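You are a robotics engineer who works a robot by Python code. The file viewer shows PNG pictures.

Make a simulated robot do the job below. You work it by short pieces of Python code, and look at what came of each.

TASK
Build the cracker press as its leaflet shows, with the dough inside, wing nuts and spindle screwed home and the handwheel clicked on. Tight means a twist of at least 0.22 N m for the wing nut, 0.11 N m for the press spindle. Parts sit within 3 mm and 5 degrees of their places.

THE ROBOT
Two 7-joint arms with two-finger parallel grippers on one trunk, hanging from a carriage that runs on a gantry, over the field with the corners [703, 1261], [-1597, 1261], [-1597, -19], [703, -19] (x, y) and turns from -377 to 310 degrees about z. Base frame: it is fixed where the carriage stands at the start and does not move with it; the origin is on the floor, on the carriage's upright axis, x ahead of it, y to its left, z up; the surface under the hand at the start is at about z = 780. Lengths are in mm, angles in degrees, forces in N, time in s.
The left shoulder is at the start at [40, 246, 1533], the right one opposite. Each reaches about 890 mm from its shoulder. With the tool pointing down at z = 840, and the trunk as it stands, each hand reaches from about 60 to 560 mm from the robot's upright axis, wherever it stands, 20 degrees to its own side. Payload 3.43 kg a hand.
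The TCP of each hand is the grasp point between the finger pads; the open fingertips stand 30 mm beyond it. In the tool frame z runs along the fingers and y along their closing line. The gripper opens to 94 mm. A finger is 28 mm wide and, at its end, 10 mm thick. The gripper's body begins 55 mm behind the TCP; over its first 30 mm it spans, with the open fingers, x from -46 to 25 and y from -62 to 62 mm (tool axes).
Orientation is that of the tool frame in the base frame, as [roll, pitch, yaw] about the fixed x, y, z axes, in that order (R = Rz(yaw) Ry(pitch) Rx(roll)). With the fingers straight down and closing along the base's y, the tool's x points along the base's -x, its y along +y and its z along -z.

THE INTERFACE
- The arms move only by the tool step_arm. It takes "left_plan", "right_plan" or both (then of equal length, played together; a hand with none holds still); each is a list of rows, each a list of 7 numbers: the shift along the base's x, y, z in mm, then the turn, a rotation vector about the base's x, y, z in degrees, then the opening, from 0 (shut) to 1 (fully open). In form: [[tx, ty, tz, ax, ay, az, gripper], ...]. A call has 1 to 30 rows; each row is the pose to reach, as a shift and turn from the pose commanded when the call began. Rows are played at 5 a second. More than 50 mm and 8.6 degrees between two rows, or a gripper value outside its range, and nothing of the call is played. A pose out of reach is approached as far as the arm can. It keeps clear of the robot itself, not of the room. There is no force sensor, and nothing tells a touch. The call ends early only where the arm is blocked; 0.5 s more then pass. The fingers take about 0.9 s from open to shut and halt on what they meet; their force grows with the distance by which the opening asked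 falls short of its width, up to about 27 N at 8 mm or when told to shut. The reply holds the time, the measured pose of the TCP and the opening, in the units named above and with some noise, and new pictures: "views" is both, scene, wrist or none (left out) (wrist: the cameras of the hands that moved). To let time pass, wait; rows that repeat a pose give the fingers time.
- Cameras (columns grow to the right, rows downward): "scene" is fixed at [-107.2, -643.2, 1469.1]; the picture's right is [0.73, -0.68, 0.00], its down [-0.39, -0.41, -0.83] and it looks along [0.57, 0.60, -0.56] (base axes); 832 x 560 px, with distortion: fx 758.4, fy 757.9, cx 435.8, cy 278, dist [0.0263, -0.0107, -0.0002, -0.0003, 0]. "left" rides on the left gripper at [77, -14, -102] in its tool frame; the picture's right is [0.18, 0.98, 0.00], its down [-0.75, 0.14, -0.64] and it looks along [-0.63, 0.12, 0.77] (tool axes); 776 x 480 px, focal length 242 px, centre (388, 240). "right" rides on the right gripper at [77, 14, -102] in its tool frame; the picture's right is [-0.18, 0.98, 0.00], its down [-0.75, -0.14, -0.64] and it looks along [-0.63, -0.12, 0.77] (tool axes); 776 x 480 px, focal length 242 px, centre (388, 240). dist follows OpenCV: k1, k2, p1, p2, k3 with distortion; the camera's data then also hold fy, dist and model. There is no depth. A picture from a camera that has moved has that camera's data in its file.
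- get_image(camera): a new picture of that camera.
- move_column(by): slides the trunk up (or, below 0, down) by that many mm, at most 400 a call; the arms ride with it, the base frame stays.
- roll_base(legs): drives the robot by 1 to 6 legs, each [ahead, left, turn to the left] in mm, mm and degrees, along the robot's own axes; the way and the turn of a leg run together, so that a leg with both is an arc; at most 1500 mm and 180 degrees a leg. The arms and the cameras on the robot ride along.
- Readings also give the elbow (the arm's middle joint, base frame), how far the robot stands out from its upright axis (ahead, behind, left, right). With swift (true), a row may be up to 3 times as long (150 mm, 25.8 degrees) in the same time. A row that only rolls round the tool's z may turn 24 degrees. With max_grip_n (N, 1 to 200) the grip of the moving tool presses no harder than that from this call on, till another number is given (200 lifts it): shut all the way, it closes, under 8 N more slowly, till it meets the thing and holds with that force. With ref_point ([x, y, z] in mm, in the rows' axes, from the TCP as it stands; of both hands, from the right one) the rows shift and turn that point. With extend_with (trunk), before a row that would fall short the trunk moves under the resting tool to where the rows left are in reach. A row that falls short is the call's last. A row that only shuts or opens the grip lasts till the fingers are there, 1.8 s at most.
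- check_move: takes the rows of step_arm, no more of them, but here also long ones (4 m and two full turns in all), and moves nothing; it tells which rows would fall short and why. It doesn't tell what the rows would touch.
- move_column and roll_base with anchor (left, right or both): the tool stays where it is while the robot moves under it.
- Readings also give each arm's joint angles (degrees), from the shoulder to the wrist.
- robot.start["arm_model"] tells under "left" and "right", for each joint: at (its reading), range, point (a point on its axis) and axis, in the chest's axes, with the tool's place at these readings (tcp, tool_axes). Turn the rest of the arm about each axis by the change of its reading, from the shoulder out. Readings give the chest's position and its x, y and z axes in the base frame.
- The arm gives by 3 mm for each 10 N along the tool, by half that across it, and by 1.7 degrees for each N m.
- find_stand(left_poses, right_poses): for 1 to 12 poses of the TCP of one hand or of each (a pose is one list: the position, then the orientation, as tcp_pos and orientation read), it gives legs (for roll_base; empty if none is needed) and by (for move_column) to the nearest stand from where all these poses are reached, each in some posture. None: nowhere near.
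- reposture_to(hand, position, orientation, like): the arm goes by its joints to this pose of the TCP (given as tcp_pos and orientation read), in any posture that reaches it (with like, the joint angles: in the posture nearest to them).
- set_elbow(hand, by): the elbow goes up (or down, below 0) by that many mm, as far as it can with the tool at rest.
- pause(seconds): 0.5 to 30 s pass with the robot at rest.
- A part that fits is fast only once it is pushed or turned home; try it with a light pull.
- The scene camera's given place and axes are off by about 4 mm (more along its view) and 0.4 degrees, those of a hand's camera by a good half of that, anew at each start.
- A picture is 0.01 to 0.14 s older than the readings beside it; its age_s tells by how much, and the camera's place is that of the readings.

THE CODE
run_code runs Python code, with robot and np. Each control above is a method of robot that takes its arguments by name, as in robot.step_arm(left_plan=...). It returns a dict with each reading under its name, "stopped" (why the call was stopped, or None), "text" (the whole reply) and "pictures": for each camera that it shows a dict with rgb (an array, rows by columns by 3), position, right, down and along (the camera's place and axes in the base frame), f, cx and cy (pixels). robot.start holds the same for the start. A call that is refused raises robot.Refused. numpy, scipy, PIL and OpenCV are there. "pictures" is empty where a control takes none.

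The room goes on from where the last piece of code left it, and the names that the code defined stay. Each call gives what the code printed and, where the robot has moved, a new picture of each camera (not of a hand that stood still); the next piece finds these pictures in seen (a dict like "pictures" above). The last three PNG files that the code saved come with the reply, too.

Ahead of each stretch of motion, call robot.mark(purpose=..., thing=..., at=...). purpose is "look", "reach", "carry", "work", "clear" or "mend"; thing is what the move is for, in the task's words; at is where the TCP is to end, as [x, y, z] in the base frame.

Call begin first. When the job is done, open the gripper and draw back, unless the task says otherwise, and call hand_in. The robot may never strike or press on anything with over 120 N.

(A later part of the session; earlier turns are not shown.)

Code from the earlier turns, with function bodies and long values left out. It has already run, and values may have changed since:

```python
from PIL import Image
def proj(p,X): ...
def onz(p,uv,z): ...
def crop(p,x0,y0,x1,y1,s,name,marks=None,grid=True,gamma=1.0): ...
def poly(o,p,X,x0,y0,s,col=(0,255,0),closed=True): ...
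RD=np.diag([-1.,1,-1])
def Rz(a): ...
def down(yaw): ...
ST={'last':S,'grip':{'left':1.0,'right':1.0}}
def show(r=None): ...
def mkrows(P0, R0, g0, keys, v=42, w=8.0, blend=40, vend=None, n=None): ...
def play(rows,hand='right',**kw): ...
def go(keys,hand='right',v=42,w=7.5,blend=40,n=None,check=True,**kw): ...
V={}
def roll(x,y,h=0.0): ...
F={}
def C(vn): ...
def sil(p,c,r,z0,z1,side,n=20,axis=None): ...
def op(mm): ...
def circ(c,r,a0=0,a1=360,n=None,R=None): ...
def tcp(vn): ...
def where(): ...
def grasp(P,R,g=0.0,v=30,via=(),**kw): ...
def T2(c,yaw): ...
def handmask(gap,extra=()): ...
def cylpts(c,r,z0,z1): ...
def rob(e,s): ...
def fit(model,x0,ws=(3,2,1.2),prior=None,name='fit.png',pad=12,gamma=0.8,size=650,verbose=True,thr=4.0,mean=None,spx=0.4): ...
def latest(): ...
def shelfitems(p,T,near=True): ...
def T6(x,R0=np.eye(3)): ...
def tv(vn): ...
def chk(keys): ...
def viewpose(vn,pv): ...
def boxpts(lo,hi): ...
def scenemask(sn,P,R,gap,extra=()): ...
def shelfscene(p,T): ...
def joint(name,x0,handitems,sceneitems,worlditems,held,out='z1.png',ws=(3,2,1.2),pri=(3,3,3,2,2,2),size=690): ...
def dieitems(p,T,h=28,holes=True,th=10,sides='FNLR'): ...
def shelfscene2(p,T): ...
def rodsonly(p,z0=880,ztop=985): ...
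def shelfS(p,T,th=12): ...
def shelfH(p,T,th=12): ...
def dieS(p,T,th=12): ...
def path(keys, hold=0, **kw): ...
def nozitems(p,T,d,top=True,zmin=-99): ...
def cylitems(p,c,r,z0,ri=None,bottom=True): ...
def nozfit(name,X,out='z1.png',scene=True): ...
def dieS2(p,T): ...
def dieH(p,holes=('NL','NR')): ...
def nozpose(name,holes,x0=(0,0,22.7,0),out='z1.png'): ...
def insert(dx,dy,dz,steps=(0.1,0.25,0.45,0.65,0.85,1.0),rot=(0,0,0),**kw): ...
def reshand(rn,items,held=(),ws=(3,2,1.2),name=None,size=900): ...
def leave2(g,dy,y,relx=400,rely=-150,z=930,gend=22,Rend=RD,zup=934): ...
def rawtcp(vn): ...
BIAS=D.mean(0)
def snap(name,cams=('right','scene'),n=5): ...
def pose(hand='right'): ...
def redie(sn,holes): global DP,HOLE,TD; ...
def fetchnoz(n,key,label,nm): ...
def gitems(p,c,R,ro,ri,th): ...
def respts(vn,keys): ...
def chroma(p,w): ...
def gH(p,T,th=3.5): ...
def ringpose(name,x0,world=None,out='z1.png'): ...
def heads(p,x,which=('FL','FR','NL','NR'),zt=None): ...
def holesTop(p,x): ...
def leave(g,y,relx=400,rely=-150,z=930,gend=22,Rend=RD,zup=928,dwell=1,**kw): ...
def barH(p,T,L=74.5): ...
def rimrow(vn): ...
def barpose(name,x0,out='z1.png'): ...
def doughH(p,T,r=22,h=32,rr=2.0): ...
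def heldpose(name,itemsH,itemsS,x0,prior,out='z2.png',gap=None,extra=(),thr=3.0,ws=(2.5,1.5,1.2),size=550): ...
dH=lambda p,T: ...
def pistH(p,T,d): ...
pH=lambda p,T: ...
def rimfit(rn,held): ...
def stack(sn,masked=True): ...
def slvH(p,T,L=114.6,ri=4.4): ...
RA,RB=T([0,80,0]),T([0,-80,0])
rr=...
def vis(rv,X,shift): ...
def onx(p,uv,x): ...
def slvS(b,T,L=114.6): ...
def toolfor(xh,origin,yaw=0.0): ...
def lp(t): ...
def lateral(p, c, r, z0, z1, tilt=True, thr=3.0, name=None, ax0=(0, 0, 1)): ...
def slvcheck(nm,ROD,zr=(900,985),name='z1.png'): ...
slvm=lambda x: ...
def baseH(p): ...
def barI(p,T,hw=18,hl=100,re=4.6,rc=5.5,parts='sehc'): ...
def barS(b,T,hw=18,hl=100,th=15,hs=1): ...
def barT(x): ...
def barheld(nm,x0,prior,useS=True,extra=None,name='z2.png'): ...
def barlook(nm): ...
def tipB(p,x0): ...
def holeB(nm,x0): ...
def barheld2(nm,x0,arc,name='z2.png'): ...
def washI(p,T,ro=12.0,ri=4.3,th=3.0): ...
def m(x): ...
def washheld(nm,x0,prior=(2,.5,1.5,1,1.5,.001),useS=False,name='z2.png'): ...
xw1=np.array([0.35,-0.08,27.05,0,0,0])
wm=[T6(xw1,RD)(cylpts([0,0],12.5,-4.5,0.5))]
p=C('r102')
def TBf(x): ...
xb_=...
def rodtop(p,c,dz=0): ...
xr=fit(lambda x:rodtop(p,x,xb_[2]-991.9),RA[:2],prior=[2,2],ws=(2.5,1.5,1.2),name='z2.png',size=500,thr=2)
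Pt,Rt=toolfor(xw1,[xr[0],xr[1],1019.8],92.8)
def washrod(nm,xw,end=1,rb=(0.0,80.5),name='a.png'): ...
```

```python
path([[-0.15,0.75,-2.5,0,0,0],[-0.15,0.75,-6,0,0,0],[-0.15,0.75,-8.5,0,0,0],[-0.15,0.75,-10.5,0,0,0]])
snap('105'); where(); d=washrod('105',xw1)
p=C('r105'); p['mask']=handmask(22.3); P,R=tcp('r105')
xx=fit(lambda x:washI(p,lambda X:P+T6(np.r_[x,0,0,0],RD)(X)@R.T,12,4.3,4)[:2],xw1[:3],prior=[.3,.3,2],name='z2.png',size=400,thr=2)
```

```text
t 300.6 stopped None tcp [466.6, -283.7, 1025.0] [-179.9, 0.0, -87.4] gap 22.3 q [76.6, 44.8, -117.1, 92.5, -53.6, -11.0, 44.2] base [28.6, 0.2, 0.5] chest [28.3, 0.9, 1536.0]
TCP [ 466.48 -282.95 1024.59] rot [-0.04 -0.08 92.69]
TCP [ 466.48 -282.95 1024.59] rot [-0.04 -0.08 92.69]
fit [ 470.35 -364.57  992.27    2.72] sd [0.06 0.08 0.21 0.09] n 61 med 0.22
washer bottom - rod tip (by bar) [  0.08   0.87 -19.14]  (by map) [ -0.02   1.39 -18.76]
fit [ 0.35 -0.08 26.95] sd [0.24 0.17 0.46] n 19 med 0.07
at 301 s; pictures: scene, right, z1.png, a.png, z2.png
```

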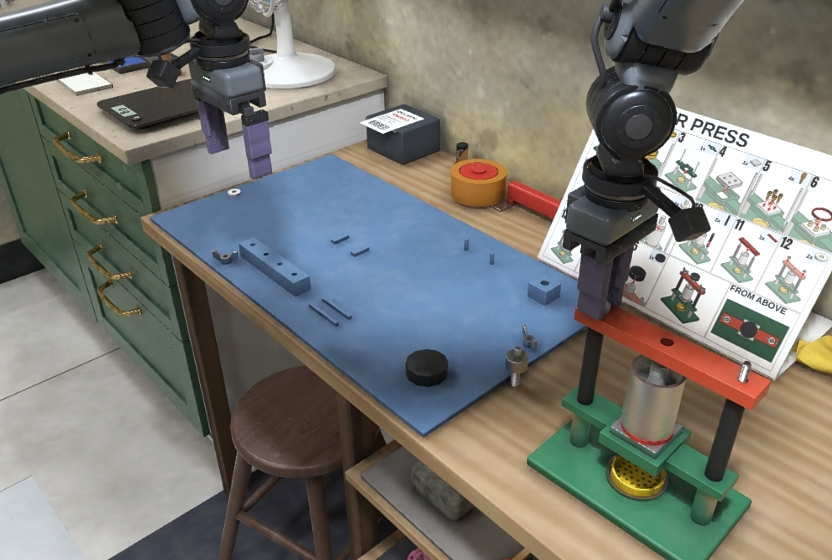

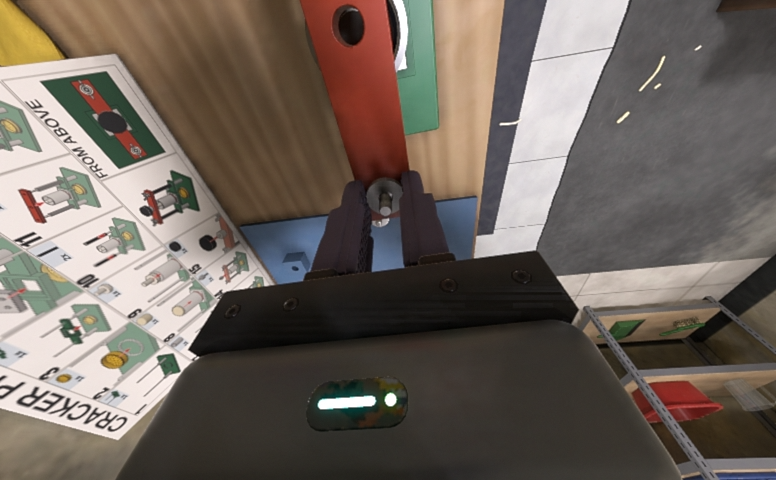

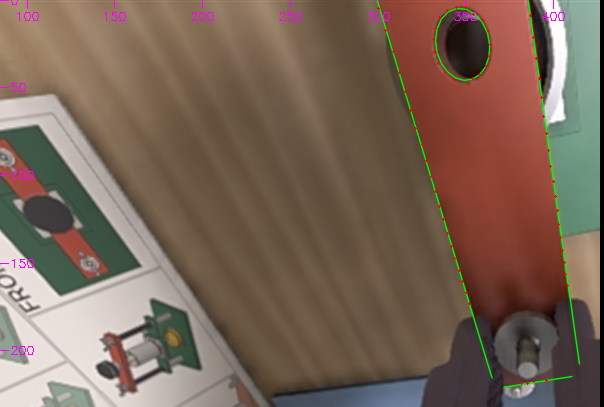

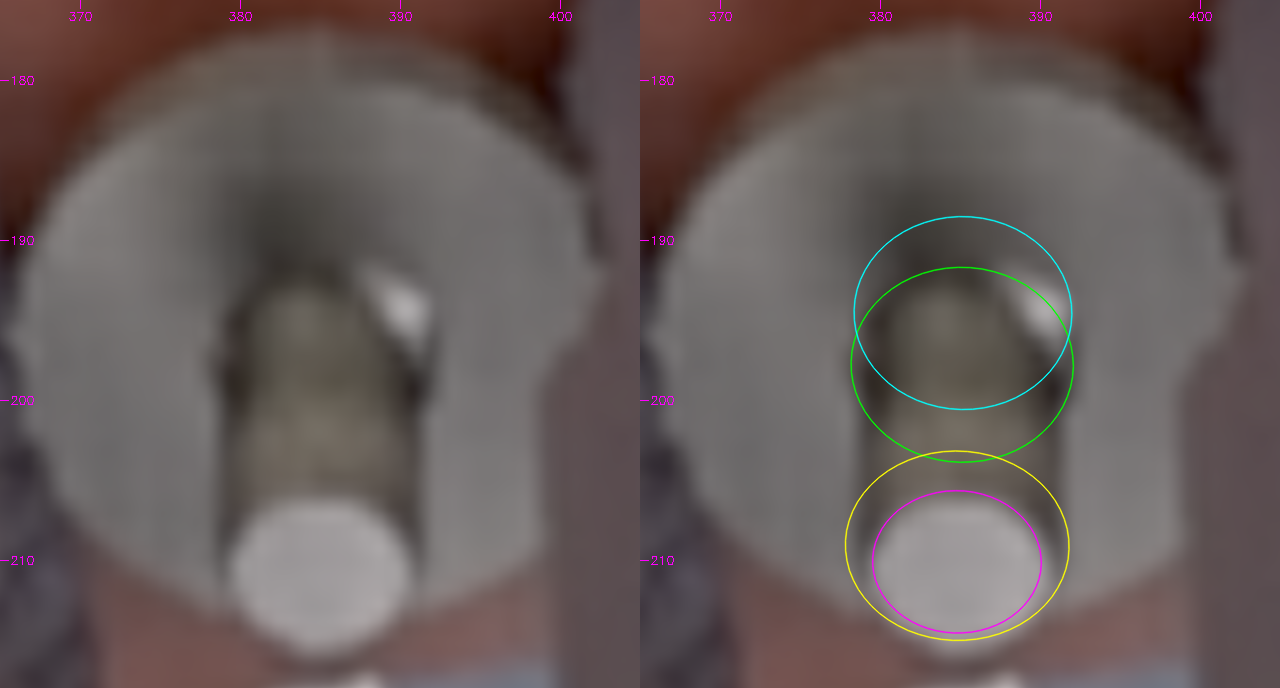

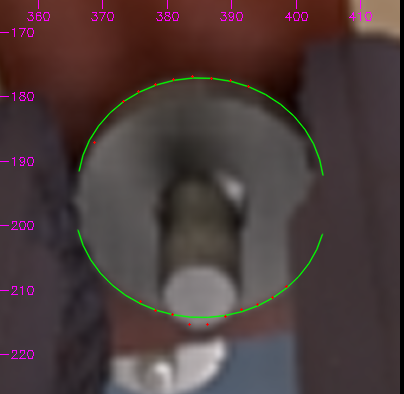

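```python
robot.mark(purpose='work',thing='washer 1, eased over the rod\'s shoulder',at=[float(RA[0]),float(RA[1]),1023])
path([[0,-0.7,0.6,0,0,0],[0,-1.3,0.6,0,0,0],[0.8,-0.7,0.5,0,0,0],[-0.8,-0.6,0.4,0,0,0],[0,-0.5,0,0,0,0]])
snap('106'); where(); d=washrod('106',xw1)
o1=crop(V['s105'],570,290,630,335,12,None,gamma=.7); o2=crop(V['s106'],570,290,630,335,12,None,gamma=.7); Image.fromarray(np.hstack([o1,o2])).save('b.png')
```

```text
t 301.9 stopped None tcp [466.4, -283.8, 1025.0] [-179.8, 0.1, -87.2] gap 22.3 q [76.6, 45.0, -117.1, 92.7, -53.4, -11.2, 44.1] base [28.7, 0.2, 0.5] chest [28.6, 1.0, 1536.0]
TCP [ 465.87 -283.61 1024.14] rot [-0.12 -0.23 92.67]
TCP [ 465.87 -283.61 1024.14] rot [-0.12 -0.23 92.67]
fit [ 469.75 -365.21  991.88    2.72] sd [0.06 0.07 0.2  0.09] n 61 med 0.20
washer bottom - rod tip (by bar) [  0.15   0.89 -19.19]  (by map) [ -0.55   0.76 -19.21]
at 302 s; pictures: scene, z1.png, a.png, b.png
```

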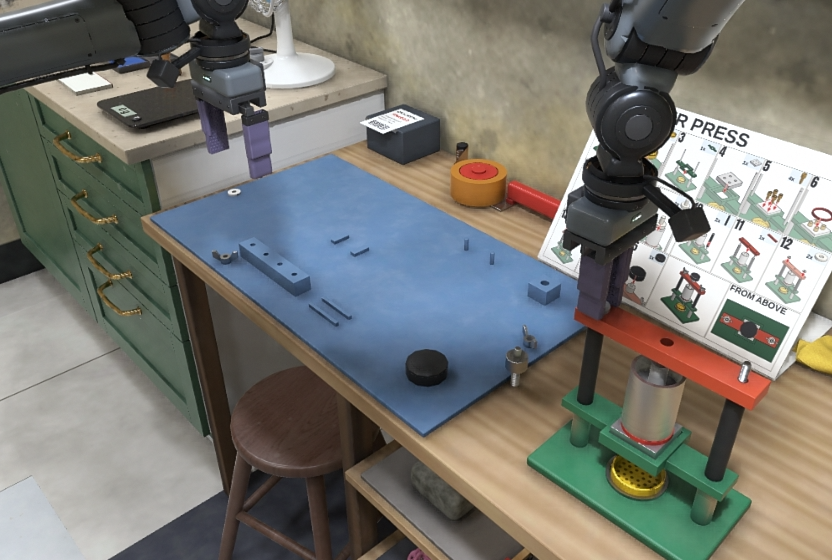

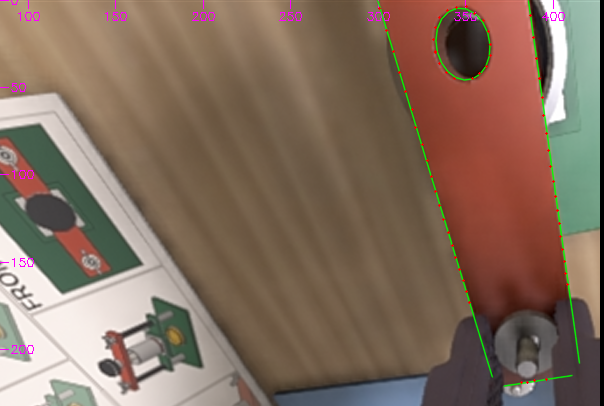

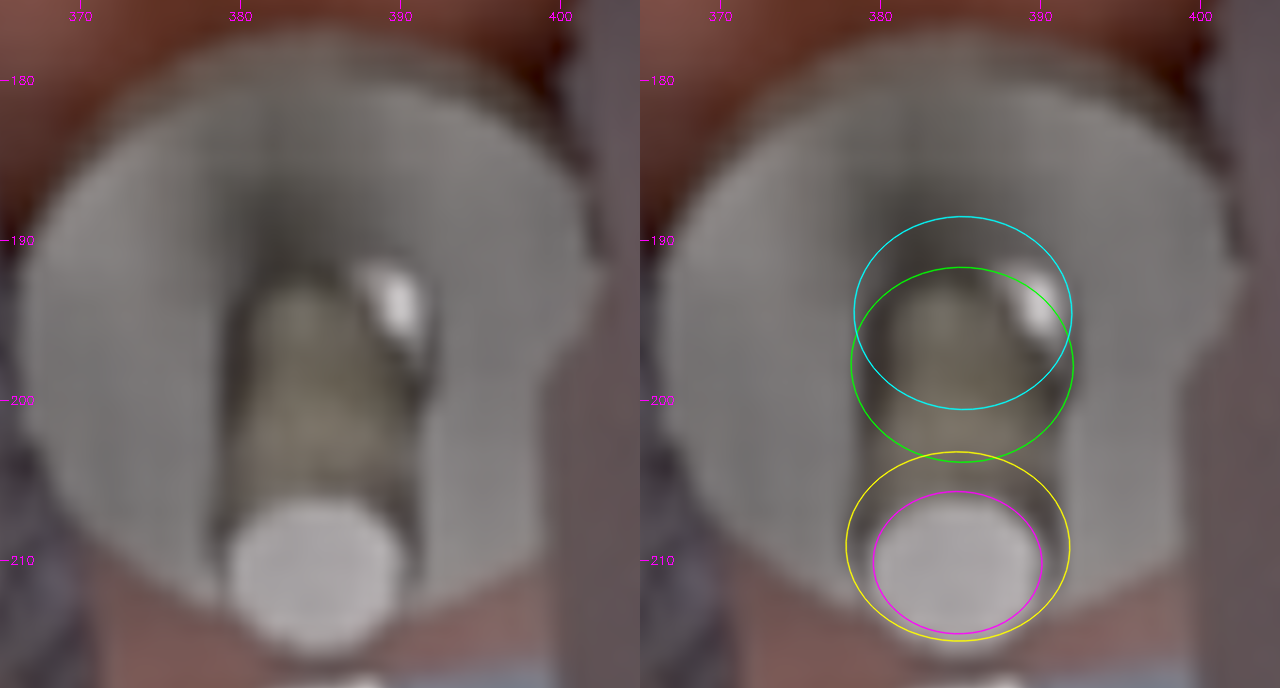

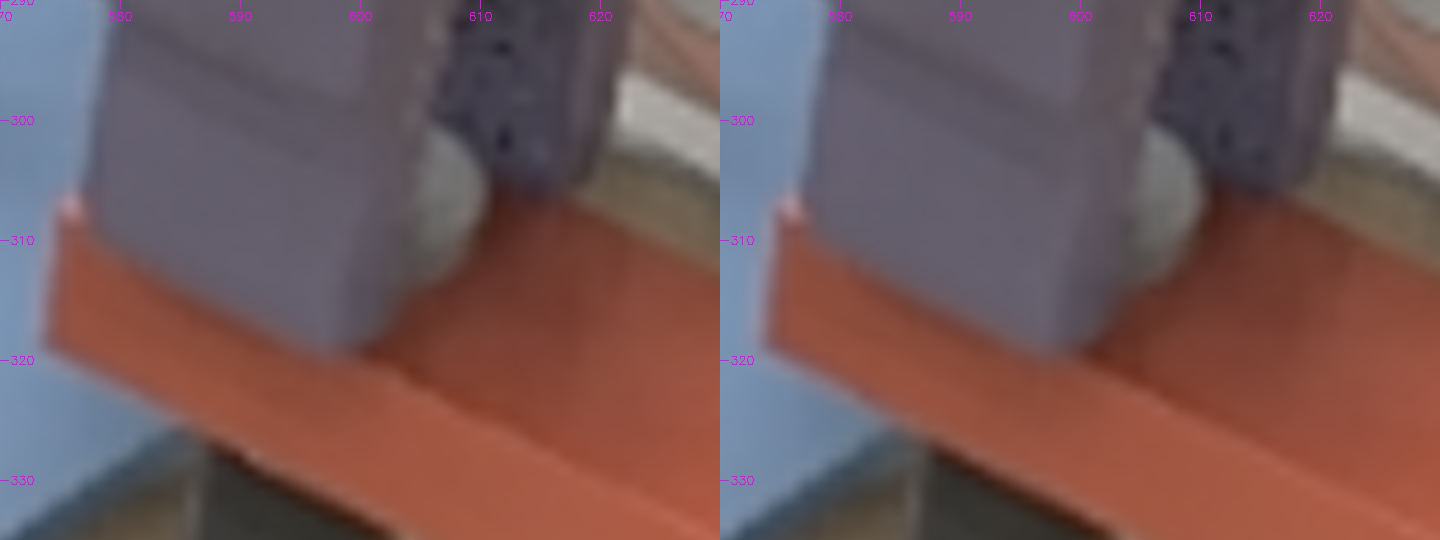

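```python
for k in ['rack1','rack2','rack3','rack4']: print(F[k])
print(V['r100']['read']['right_tcp_pos'],BIAS,rawtcp('r100')[0],tcp('r100')[0])
def rackI(p):
    return [(p,circ(F[k]['X'],rr,n=24)) for k in ('rack1','rack2','rack3','rack4')]
out={}
for vn in ('r99','r100'):
    p=C(vn); p['mask']=handmask(V[vn]['read']['right_finger_gap'])
    def m(x):
        return [(p,circ(F[k]['X']+x[:3],x[3],n=24)) for k in ('rack1','rack2','rack3','rack4') if 5<proj(p,F[k]['X'])[0][1]<260]
    print(vn,tcp(vn)[0]); out[vn]=fit(m,[0,0,0,5],prior=[2,2,2,1.5],ws=(4,2,1.2),name='z1.png' if vn=='r99' else 'z2.png',size=600)
```

```text
{'X': array([403.8 , 226.11, 814.45]), 'rad': 4.2}
{'X': array([403.73, 266.07, 814.44]), 'rad': 4.2}
{'X': array([403.67, 306.06, 814.44]), 'rad': 4.2}
{'X': array([403.58, 346.05, 814.48]), 'rad': 4.2}
[480.8, 282.3, 821.8] [-0.06  1.07 -0.27] [480.24 283.06 820.19] [480.24 283.06 820.19]
r99 [477.55 276.56 897.06]
fit [-0.21 -0.6   0.08  4.04] sd [0.08 0.09 0.22 0.03] n 96 med 0.10
r100 [480.24 283.06 820.19]
fit [ 0.04 -0.52  0.56  4.18] sd [0.08 0.06 0.13 0.02] n 72 med 0.13
at 302 s; pictures: z1.png, z2.png
```

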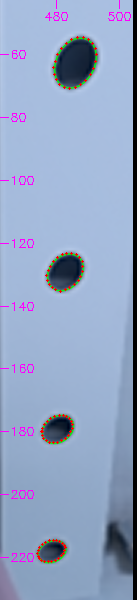

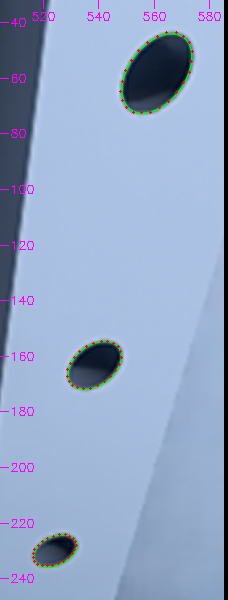

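```python
def washside(sn,ROD,zt,name='z1.png'):
    b=C(sn); b.pop('mask',None); d=np.r_[ROD[:2]-b['position'][:2],0]; d/=np.linalg.norm(d); e=np.array([d[1],-d[0],0]); A=np.degrees(np.arctan2(e[1],e[0]))
    def m(x):
        c=np.array([ROD[0],ROD[1],zt+x[1]])+e*x[0]; return [(b,circ(c,12,A+3,A+55,12)),(b,circ(c-[0,0,4],12,A-55,A-3,12))]
    x=fit(m,[0,0],prior=[2,2],ws=(2,1.5,1.2),name=name,size=500,thr=2); return x,e
for sn in ('s104','s105','s106'): print(sn,washside(sn,np.array(RA),{'s104':1006.0}.get(sn,997.8)))
b=C('s99'); b.pop('mask',None)
print(lateral(b,[RA[0],RA[1],1000],4,-6,10,tilt=False,name='z2.png',thr=2)[:3])
b=C('s67'); b.pop('mask',None)
print(lateral(b,[RA[0],RA[1],990],4,-60,-2,tilt=False,thr=2)[:3])
```

```text
fit [ 0.32 -1.27] sd [0.13 0.17] n 24 med 0.04
s104 (array([ 0.32, -1.27]), array([ 0.53, -0.85,  0.  ]))
fit [-0.76 -0.76] sd [0.15 0.18] n 24 med 0.10
s105 (array([-0.76, -0.76]), array([ 0.53, -0.85,  0.  ]))
fit [-1.08 -0.8 ] sd [0.16 0.21] n 24 med 0.18
s106 (array([-1.08, -0.8 ]), array([ 0.53, -0.85,  0.  ]))
(array([-0.85,  0.  , -1.69]), array([0.05, 0.  , 0.05]), array([ 0.53, -0.85,  0.  ]))
(array([-0.  , -0.  , -0.15]), array([0.06, 0.  , 0.05]), array([ 0.53, -0.85,  0.  ]))
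at 302 s; pictures: z1.png, z2.png
```

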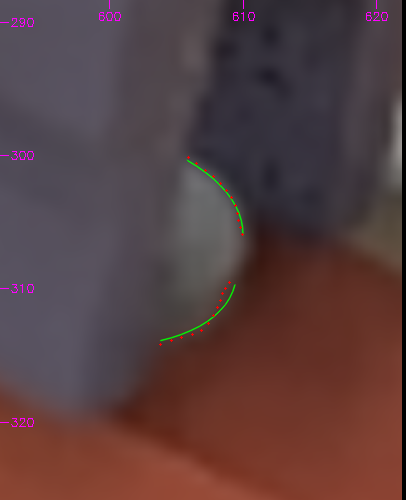

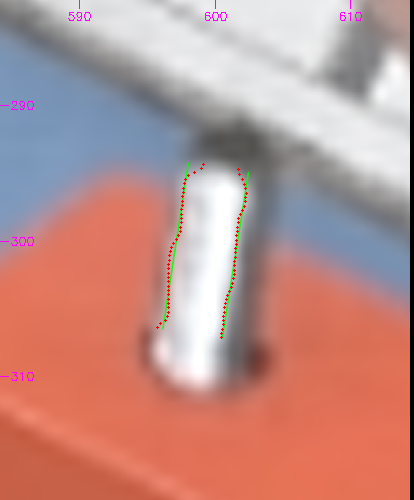

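```python
path([[0,-0.5,1.0,0,0,0],[0,-0.9,1.0,0,0,0],[0,-1.3,0.8,0,0,0],[0,-1.5,0.4,0,0,0]])
snap('107'); where(); d=washrod('107',xw1); print(washside('s107',np.array(RA),997))
```

```text
t 302.8 stopped None tcp [466.8, -286.0, 1024.4] [-179.9, 0.0, -87.5] gap 22.3 q [76.6, 45.1, -117.1, 92.6, -53.5, -11.0, 44.0] base [28.6, 0.2, 0.5] chest [28.3, 1.0, 1535.9]
TCP [ 466.34 -285.06 1024.22] rot [-0.01 -0.11 92.67]
TCP [ 466.34 -285.06 1024.22] rot [-0.01 -0.11 92.67]
fit [ 470.44 -365.22  992.08    2.77] sd [0.06 0.07 0.19 0.1 ] n 63 med 0.22
washer bottom - rod tip (by bar) [ -0.07  -0.56 -19.31]  (by map) [ -0.16  -0.7  -19.13]
fit [ 0.33 -0.8 ] sd [0.13 0.19] n 23 med 0.12
(array([ 0.33, -0.8 ]), array([ 0.53, -0.85,  0.  ]))
at 303 s; pictures: scene, a.png, z1.png
```

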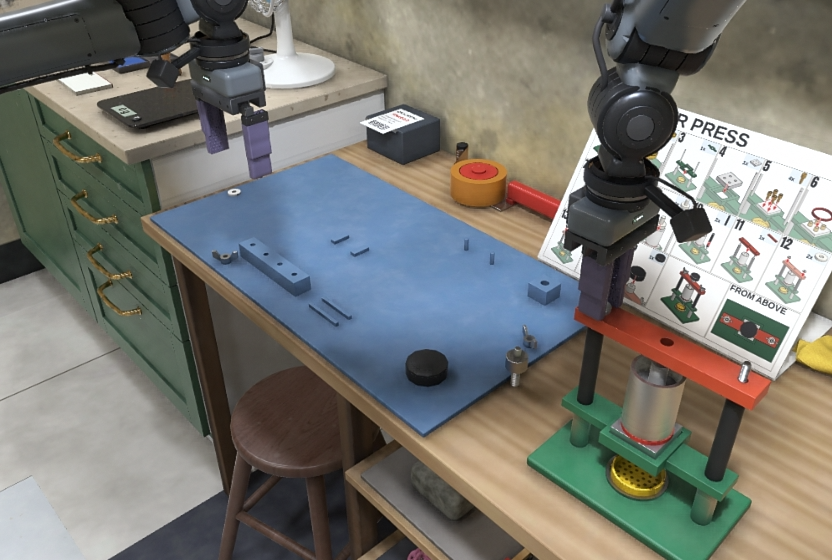

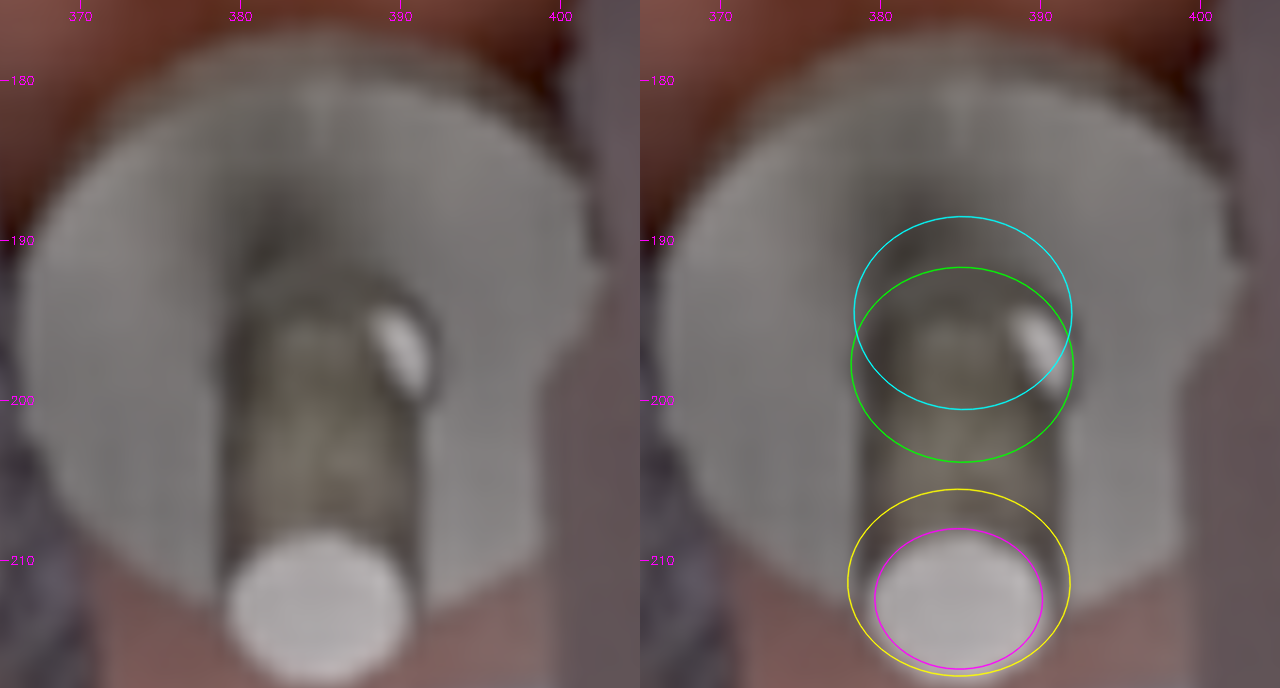

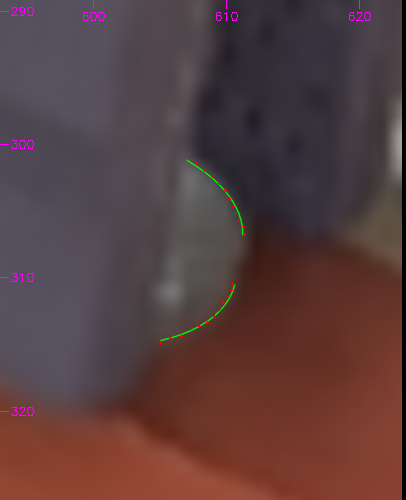

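```python
path([[0,0.8,0,0,0,0],[0.3,1.4,0,0,0,0],[-0.4,1.8,0,0,0,0],[0.4,2.15,0,0,0,0],[-0.4,2.5,0,0,0,0],[0.3,2.8,0,0,0,0],[0,3.0,0,0,0,0]])
snap('108'); where(); d=washrod('108',xw1); print(washside('s108',np.array(RA),997))
```

```text
t 304.4 stopped None tcp [467.3, -284.9, 1023.8] [-179.9, 0.0, -87.2] gap 22.3 q [76.5, 44.9, -117.0, 92.5, -53.7, -11.1, 44.1] base [28.6, 0.2, 0.5] chest [28.4, 0.9, 1536.0]
TCP [ 466.58 -283.86 1023.7 ] rot [-0.11 -0.05 92.71]
TCP [ 466.58 -283.86 1023.7 ] rot [-0.11 -0.05 92.71]
fit [ 470.29 -364.91  991.54    2.63] sd [0.07 0.07 0.21 0.1 ] n 62 med 0.27
washer bottom - rod tip (by bar) [  0.14   0.27 -19.29]  (by map) [  0.1    0.45 -19.65]
fit [-0.86  0.42] sd [0.32 0.38] n 14 med 0.10
(array([-0.86,  0.42]), array([ 0.53, -0.85,  0.  ]))
at 304 s; pictures: scene, a.png, z1.png
```

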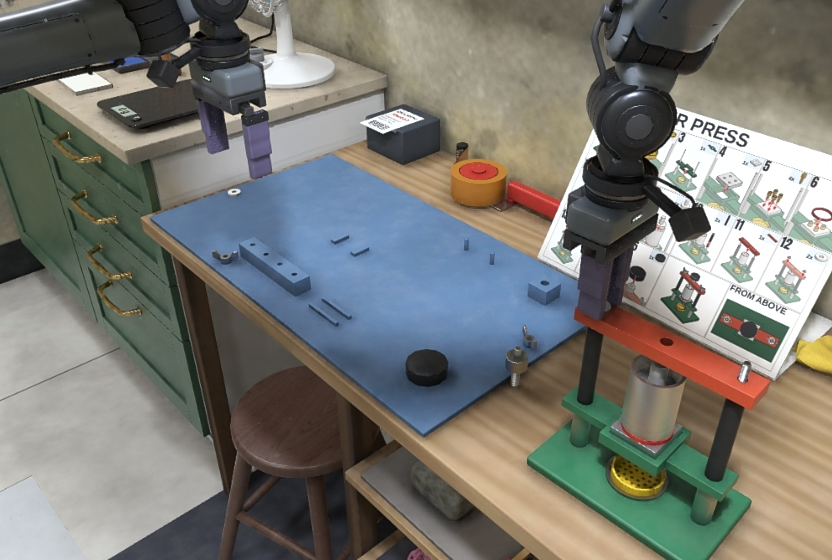

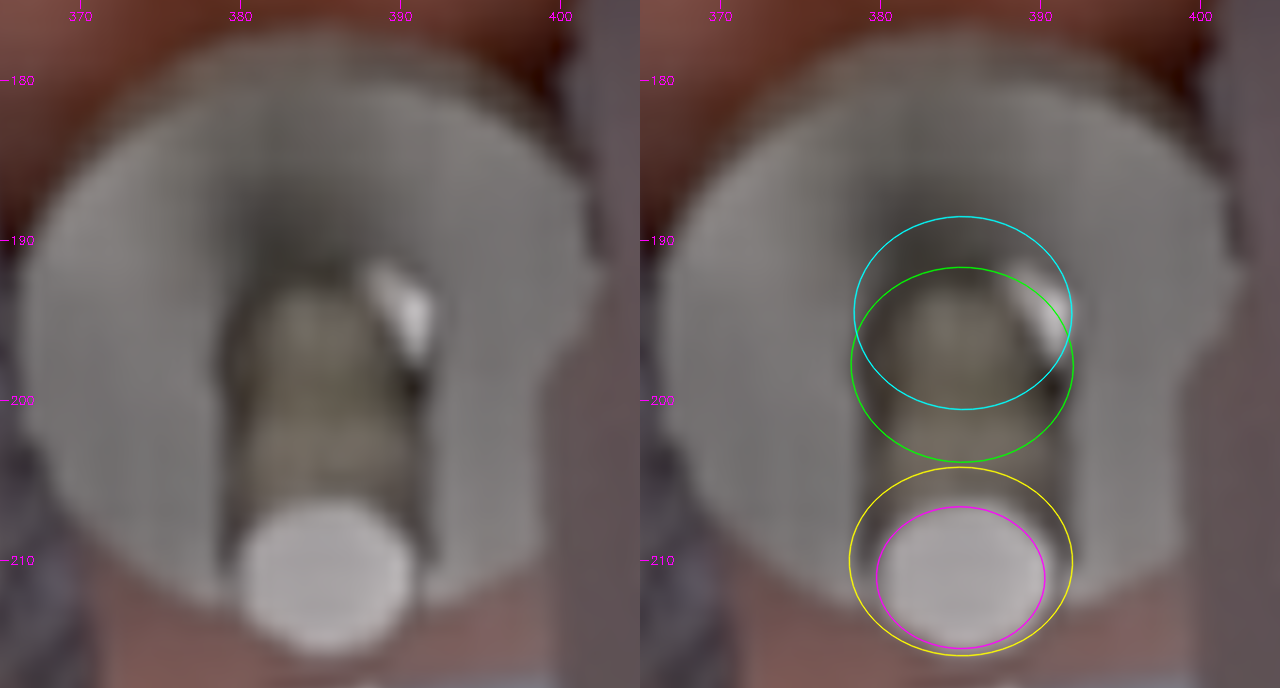

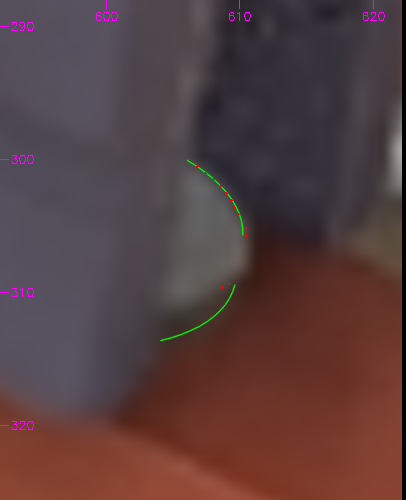

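```python
robot.mark(purpose='clear',thing='washer 1',at=[448,-110,905])
P,R=pose()
rows=mkrows(P+[0,-1,2.5],R,op(36),[((P[0],P[1],1062),None,None),((452,-200,1050),down(90),None),((448,-110,905),down(90),op(40))],v=42,w=7.5,blend=[16,45])
rows[:,:3]+=[0,-1,2.5]; rows=np.vstack([[0,-1,2.0,0,0,0,op(36)],[0,-1,2.5,0,0,0,op(36)],rows])
print(robot.check_move(right_plan=rows.round(3).tolist())['text'])
print((rows[:,:3]+P).round(0))
```

```text
every row is in reach
[[ 467. -285. 1026.]
 [ 467. -285. 1026.]
 [ 467. -284. 1049.]
 [ 460. -248. 1057.]
 [ 454. -209. 1045.]
 [ 451. -179. 1016.]
 [ 450. -157.  980.]
 [ 449. -134.  944.]
 [ 448. -117.  916.]
 [ 448. -110.  905.]]
at 304 s; pictures: scene
```

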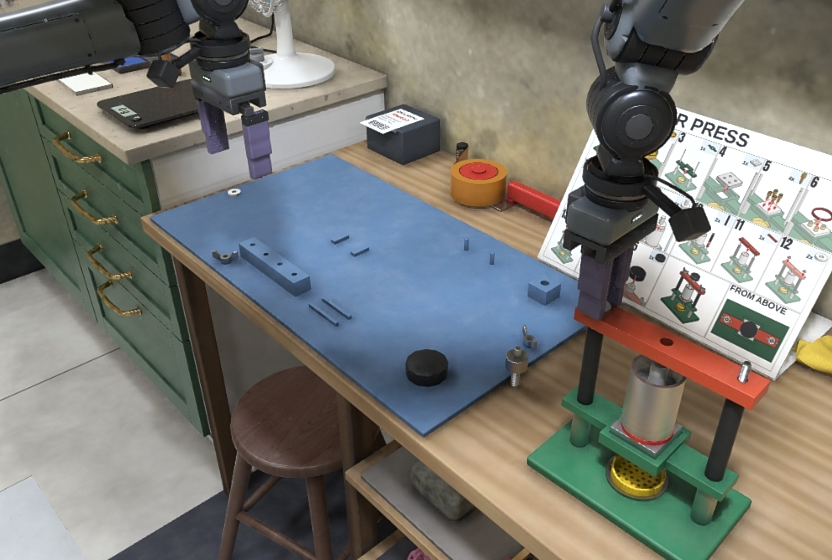

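```python
rows=mkrows(P+[0,-1,2.5],R,op(36),[((P[0],P[1],1040),None,None),((460,-205,1030),down(90),None),((448,-110,905),down(90),op(40))],v=42,w=7.5,blend=[10,45])
rows[:,:3]+=[0,-1,2.5]; rows=np.vstack([[0,-1,1.5,0,0,0,op(36)],[0,-1,1.5,0,0,0,op(36)],[0,-1,2.5,0,0,0,op(36)],rows])
r=play(rows,views='none'); show(r); snap('109'); where()
b=C('s109'); b.pop('mask',None)
def washS(b,ROD,name='z1.png'):
    A=np.degrees(np.arctan2(b['position'][1]-ROD[1],b['position'][0]-ROD[0]))
    def m(x):
        T=T6(np.r_[x[:5],0]); return [(b,T(circ([0,0,0],12,A+90,A+150,10))),(b,T(circ([0,0,0],12,A+210,A+270,10))),(b,T(circ([0,0,-4],12,A-80,A+80,24))),(b,T(circ([0,0,0],12,A-70,A+70,24)))]
    return fit(m,[ROD[0],ROD[1],996,0,0],prior=[.5,.5,2,3,3],ws=(2,1.5,1.2),name=name,size=700,thr=3)
washS(b,RA); crop(b,575,285,625,325,16,'a.png');
```

```text
t 307.0 stopped None tcp [447.4, -111.2, 903.0] [-179.8, 0.0, -90.0] gap 40.5 q [60.9, 15.1, -117.0, 68.4, -48.0, -14.6, 55.1] base [28.6, 0.2, 0.5] chest [28.3, 1.0, 1536.2]
TCP [ 447.43 -109.8   903.18] rot [-0.1  -0.09 90.15]
fit [ 466.33 -284.11  996.69    0.     -0.29] sd [0.42 0.27 0.36 0.71 0.66] n 61 med 0.07
at 307 s; pictures: scene, right, z1.png, a.png
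```

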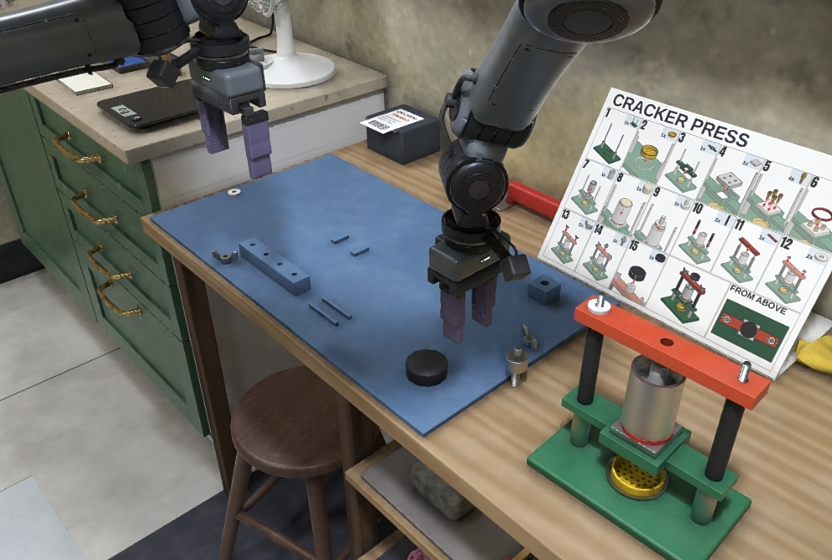

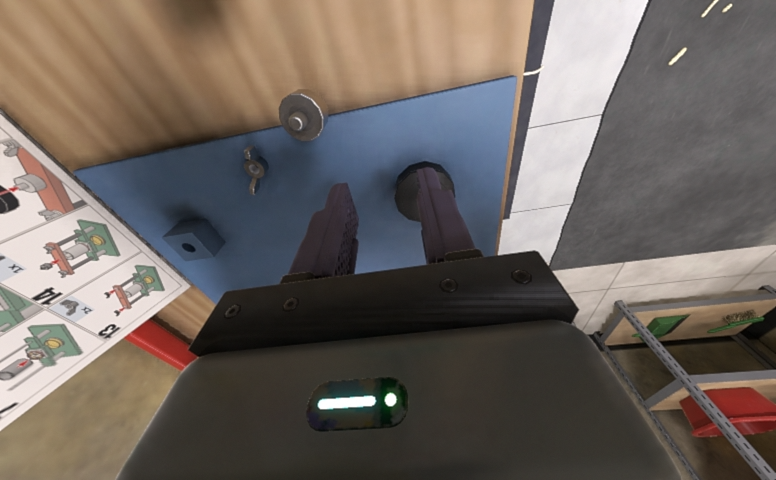

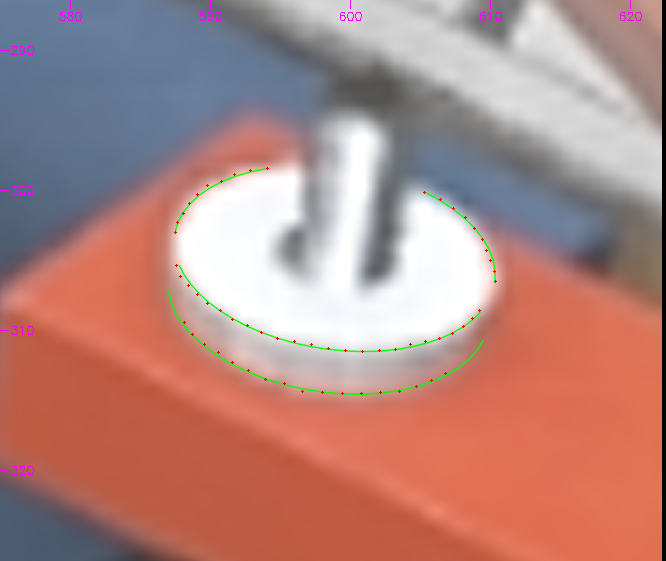

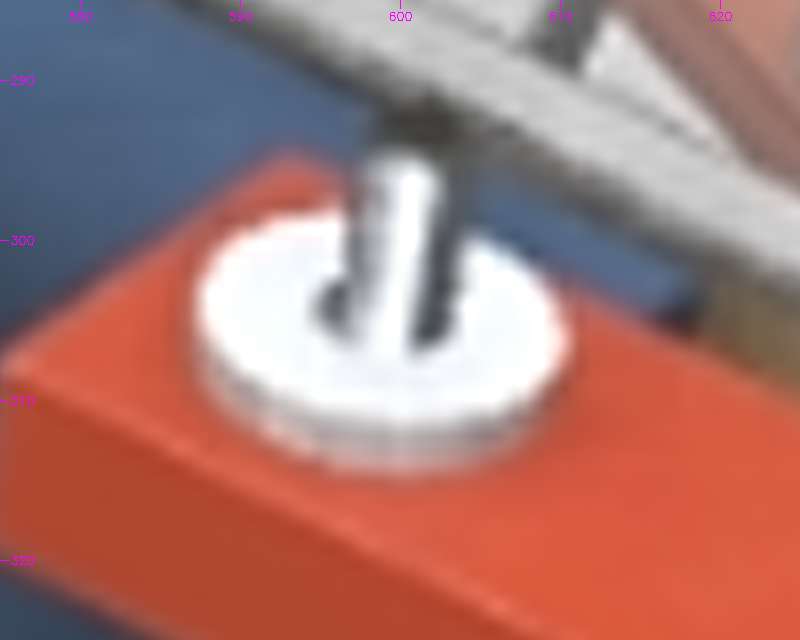

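```python
robot.mark(purpose='reach',thing='washer 2',at=[498.7,572,820])
P,R=pose(); bx,by,_=ST['last']['robot x, y, heading']
roll(bx+498.7-P[0],by+566-P[1]); snap('110'); where()
p=C('r110'); p['mask']=handmask(40.5)
xw=fit(lambda x:[(p,circ([x[0],x[1],793.3],x[2],n=36)),(p,circ([x[0],x[1],793.3],x[3],n=16))],[498.7,572,12.1,4.2],prior=[3,3,.3,.3],ws=(4,2,1.2),name='z1.png',size=400)
```

```text
t 310.7 stopped None tcp [500.3, 559.4, 903.7] [-179.8, -0.2, -89.8] gap 40.5 q [60.9, 15.1, -117.0, 68.4, -48.0, -14.6, 55.1] base [80.0, 670.5, 0.5] chest [80.9, 671.1, 1536.1]
TCP [499.38 561.01 903.59] rot [-0.11  0.07 90.25]
fit [499.19 571.35  12.26   4.09] sd [0.08 0.09 0.07 0.11] n 52 med 0.13
at 311 s; pictures: scene, right, left, z1.png
```

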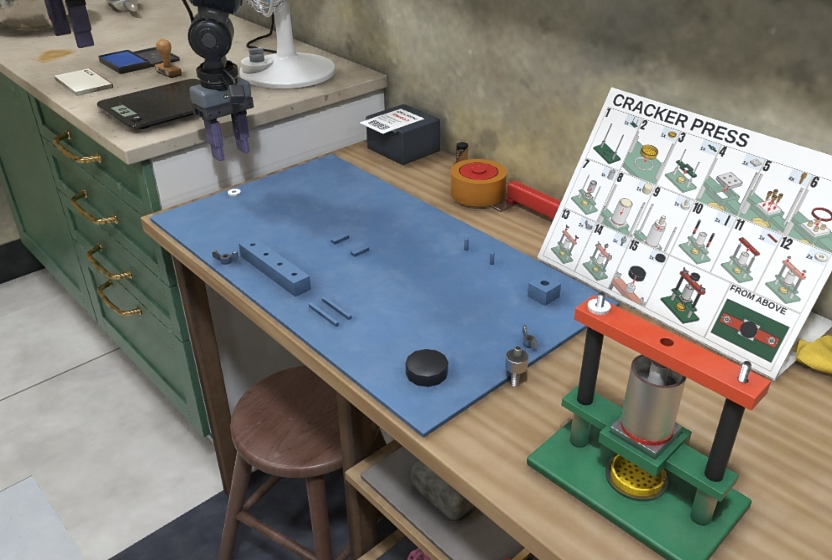

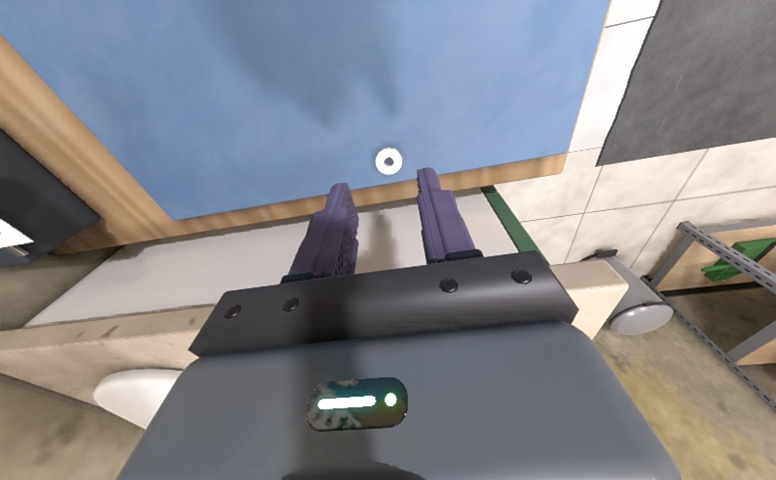

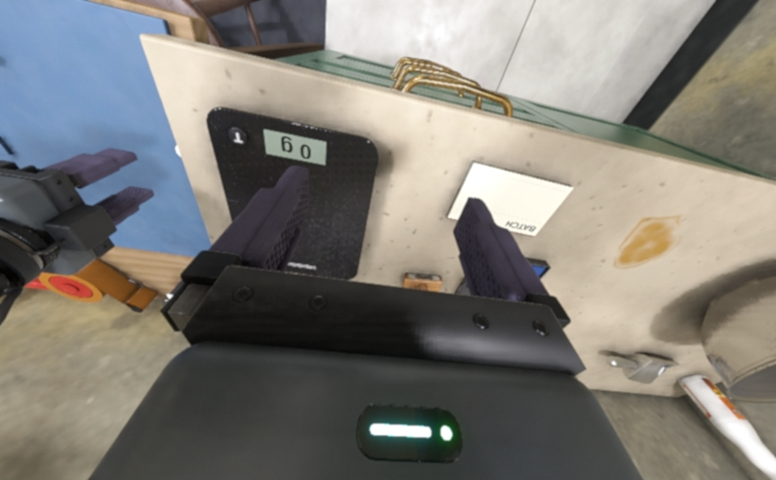

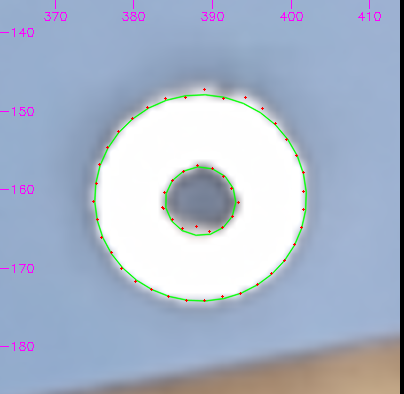

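```python
e=[onz(p,uv,898) for uv in [(0,350),(190,333),(627,287)]]; print(e)
assert min(a[1] for a in e)>634
grasp(np.array([499.0,571.4,820.0]),down(90),via=[((499.0,571.2,845),down(90),op(36))],v=28,views='none')
snap('111'); xw2,T=washheld('111',[0.3,0,27.05,0,0,0],prior=(2,.5,.7,.5,1,.001))
```

```text
[array([890.79, 643.83, 898.  ]), array([690.41, 649.45, 898.  ]), array([341.67, 650.65, 898.  ])]
t 313.5 stopped None tcp [498.2, 569.9, 819.9] [-179.9, -0.1, -89.8] gap 21.7 q [49.8, 3.4, -119.1, 41.0, -40.7, -6.8, 45.8] base [80.1, 670.8, 0.5] chest [80.9, 671.9, 1535.2]
TCP [498.11 570.97 820.03] rot [-0.05 -0.06 90.26]
fit [-0.99  0.14 26.51  0.06 -0.8   0.  ] sd [0.34 0.15 0.63 0.49 0.9  0.  ] n 23 med 0.38
washer top [498.   571.96 793.51]
at 313 s; pictures: scene, right, z2.png
```

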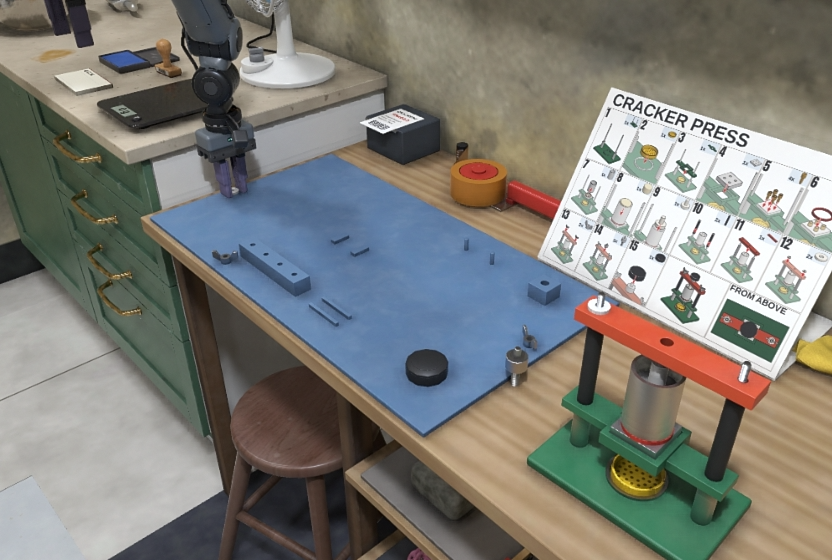

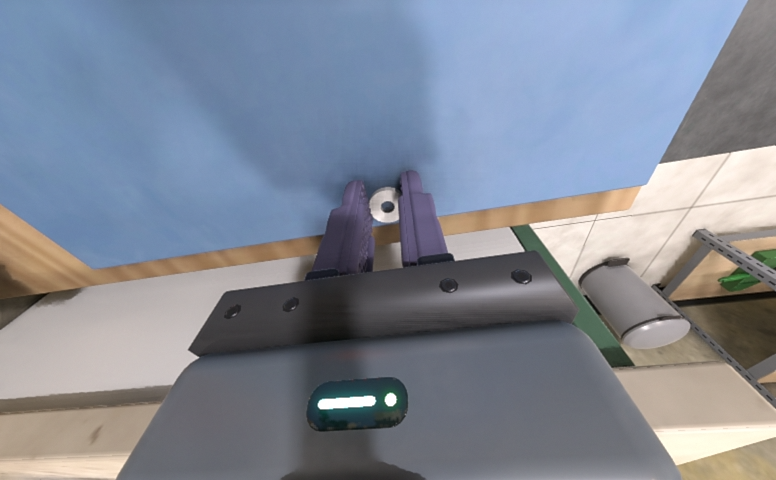

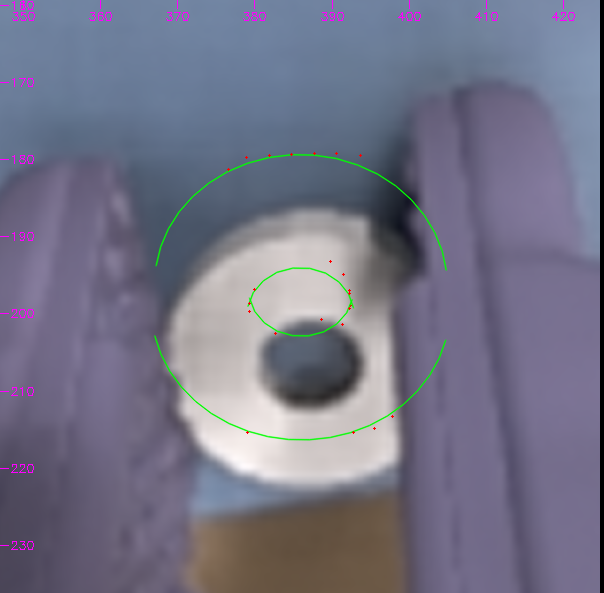

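```python
xw2,T=washheld('111',[-6.5,0,26.7,0,0,0],prior=(2,.5,.5,.5,1,.001),name='z1.png')
robot.mark(purpose='carry',thing='washer 2',at=[float(RB[0]),float(RB[1]),1024])
P,R=pose(); bx,by,_=ST['last']['chest position']
r=go([((P[0],P[1]-3,P[2]+50),None,None),((bx+436,by-400,1064),down(92.8),None)],blend=[30],v=38,views='none'); print(ST['chk'][:100])
snap('112'); xw2b,T=washheld('112',xw2,prior=(2,.5,.7,.5,1.5,.001))
```

```text
fit [-5.98  0.03 26.63  0.16 -0.63  0.  ] sd [0.27 0.11 0.45 0.47 0.71 0.  ] n 36 med 0.14
washer top [498.08 576.96 793.39]
t 316.3 stopped None tcp [515.5, 271.9, 1064.1] [179.9, 0.1, -87.7] gap 21.7 q [84.8, 59.1, -121.4, 93.6, -54.2, -4.7, 32.0] base [80.1, 670.8, 0.5] chest [80.6, 671.3, 1533.1]
every row is in reach
fit [-6.07 -0.01 26.91  0.19 -0.88  0.  ] sd [0.36 0.13 0.61 0.48 0.91 0.  ] n 37 med 0.22
washer top [ 515.3   279.15 1037.12]
at 316 s; pictures: scene, right, z1.png, z2.png
```

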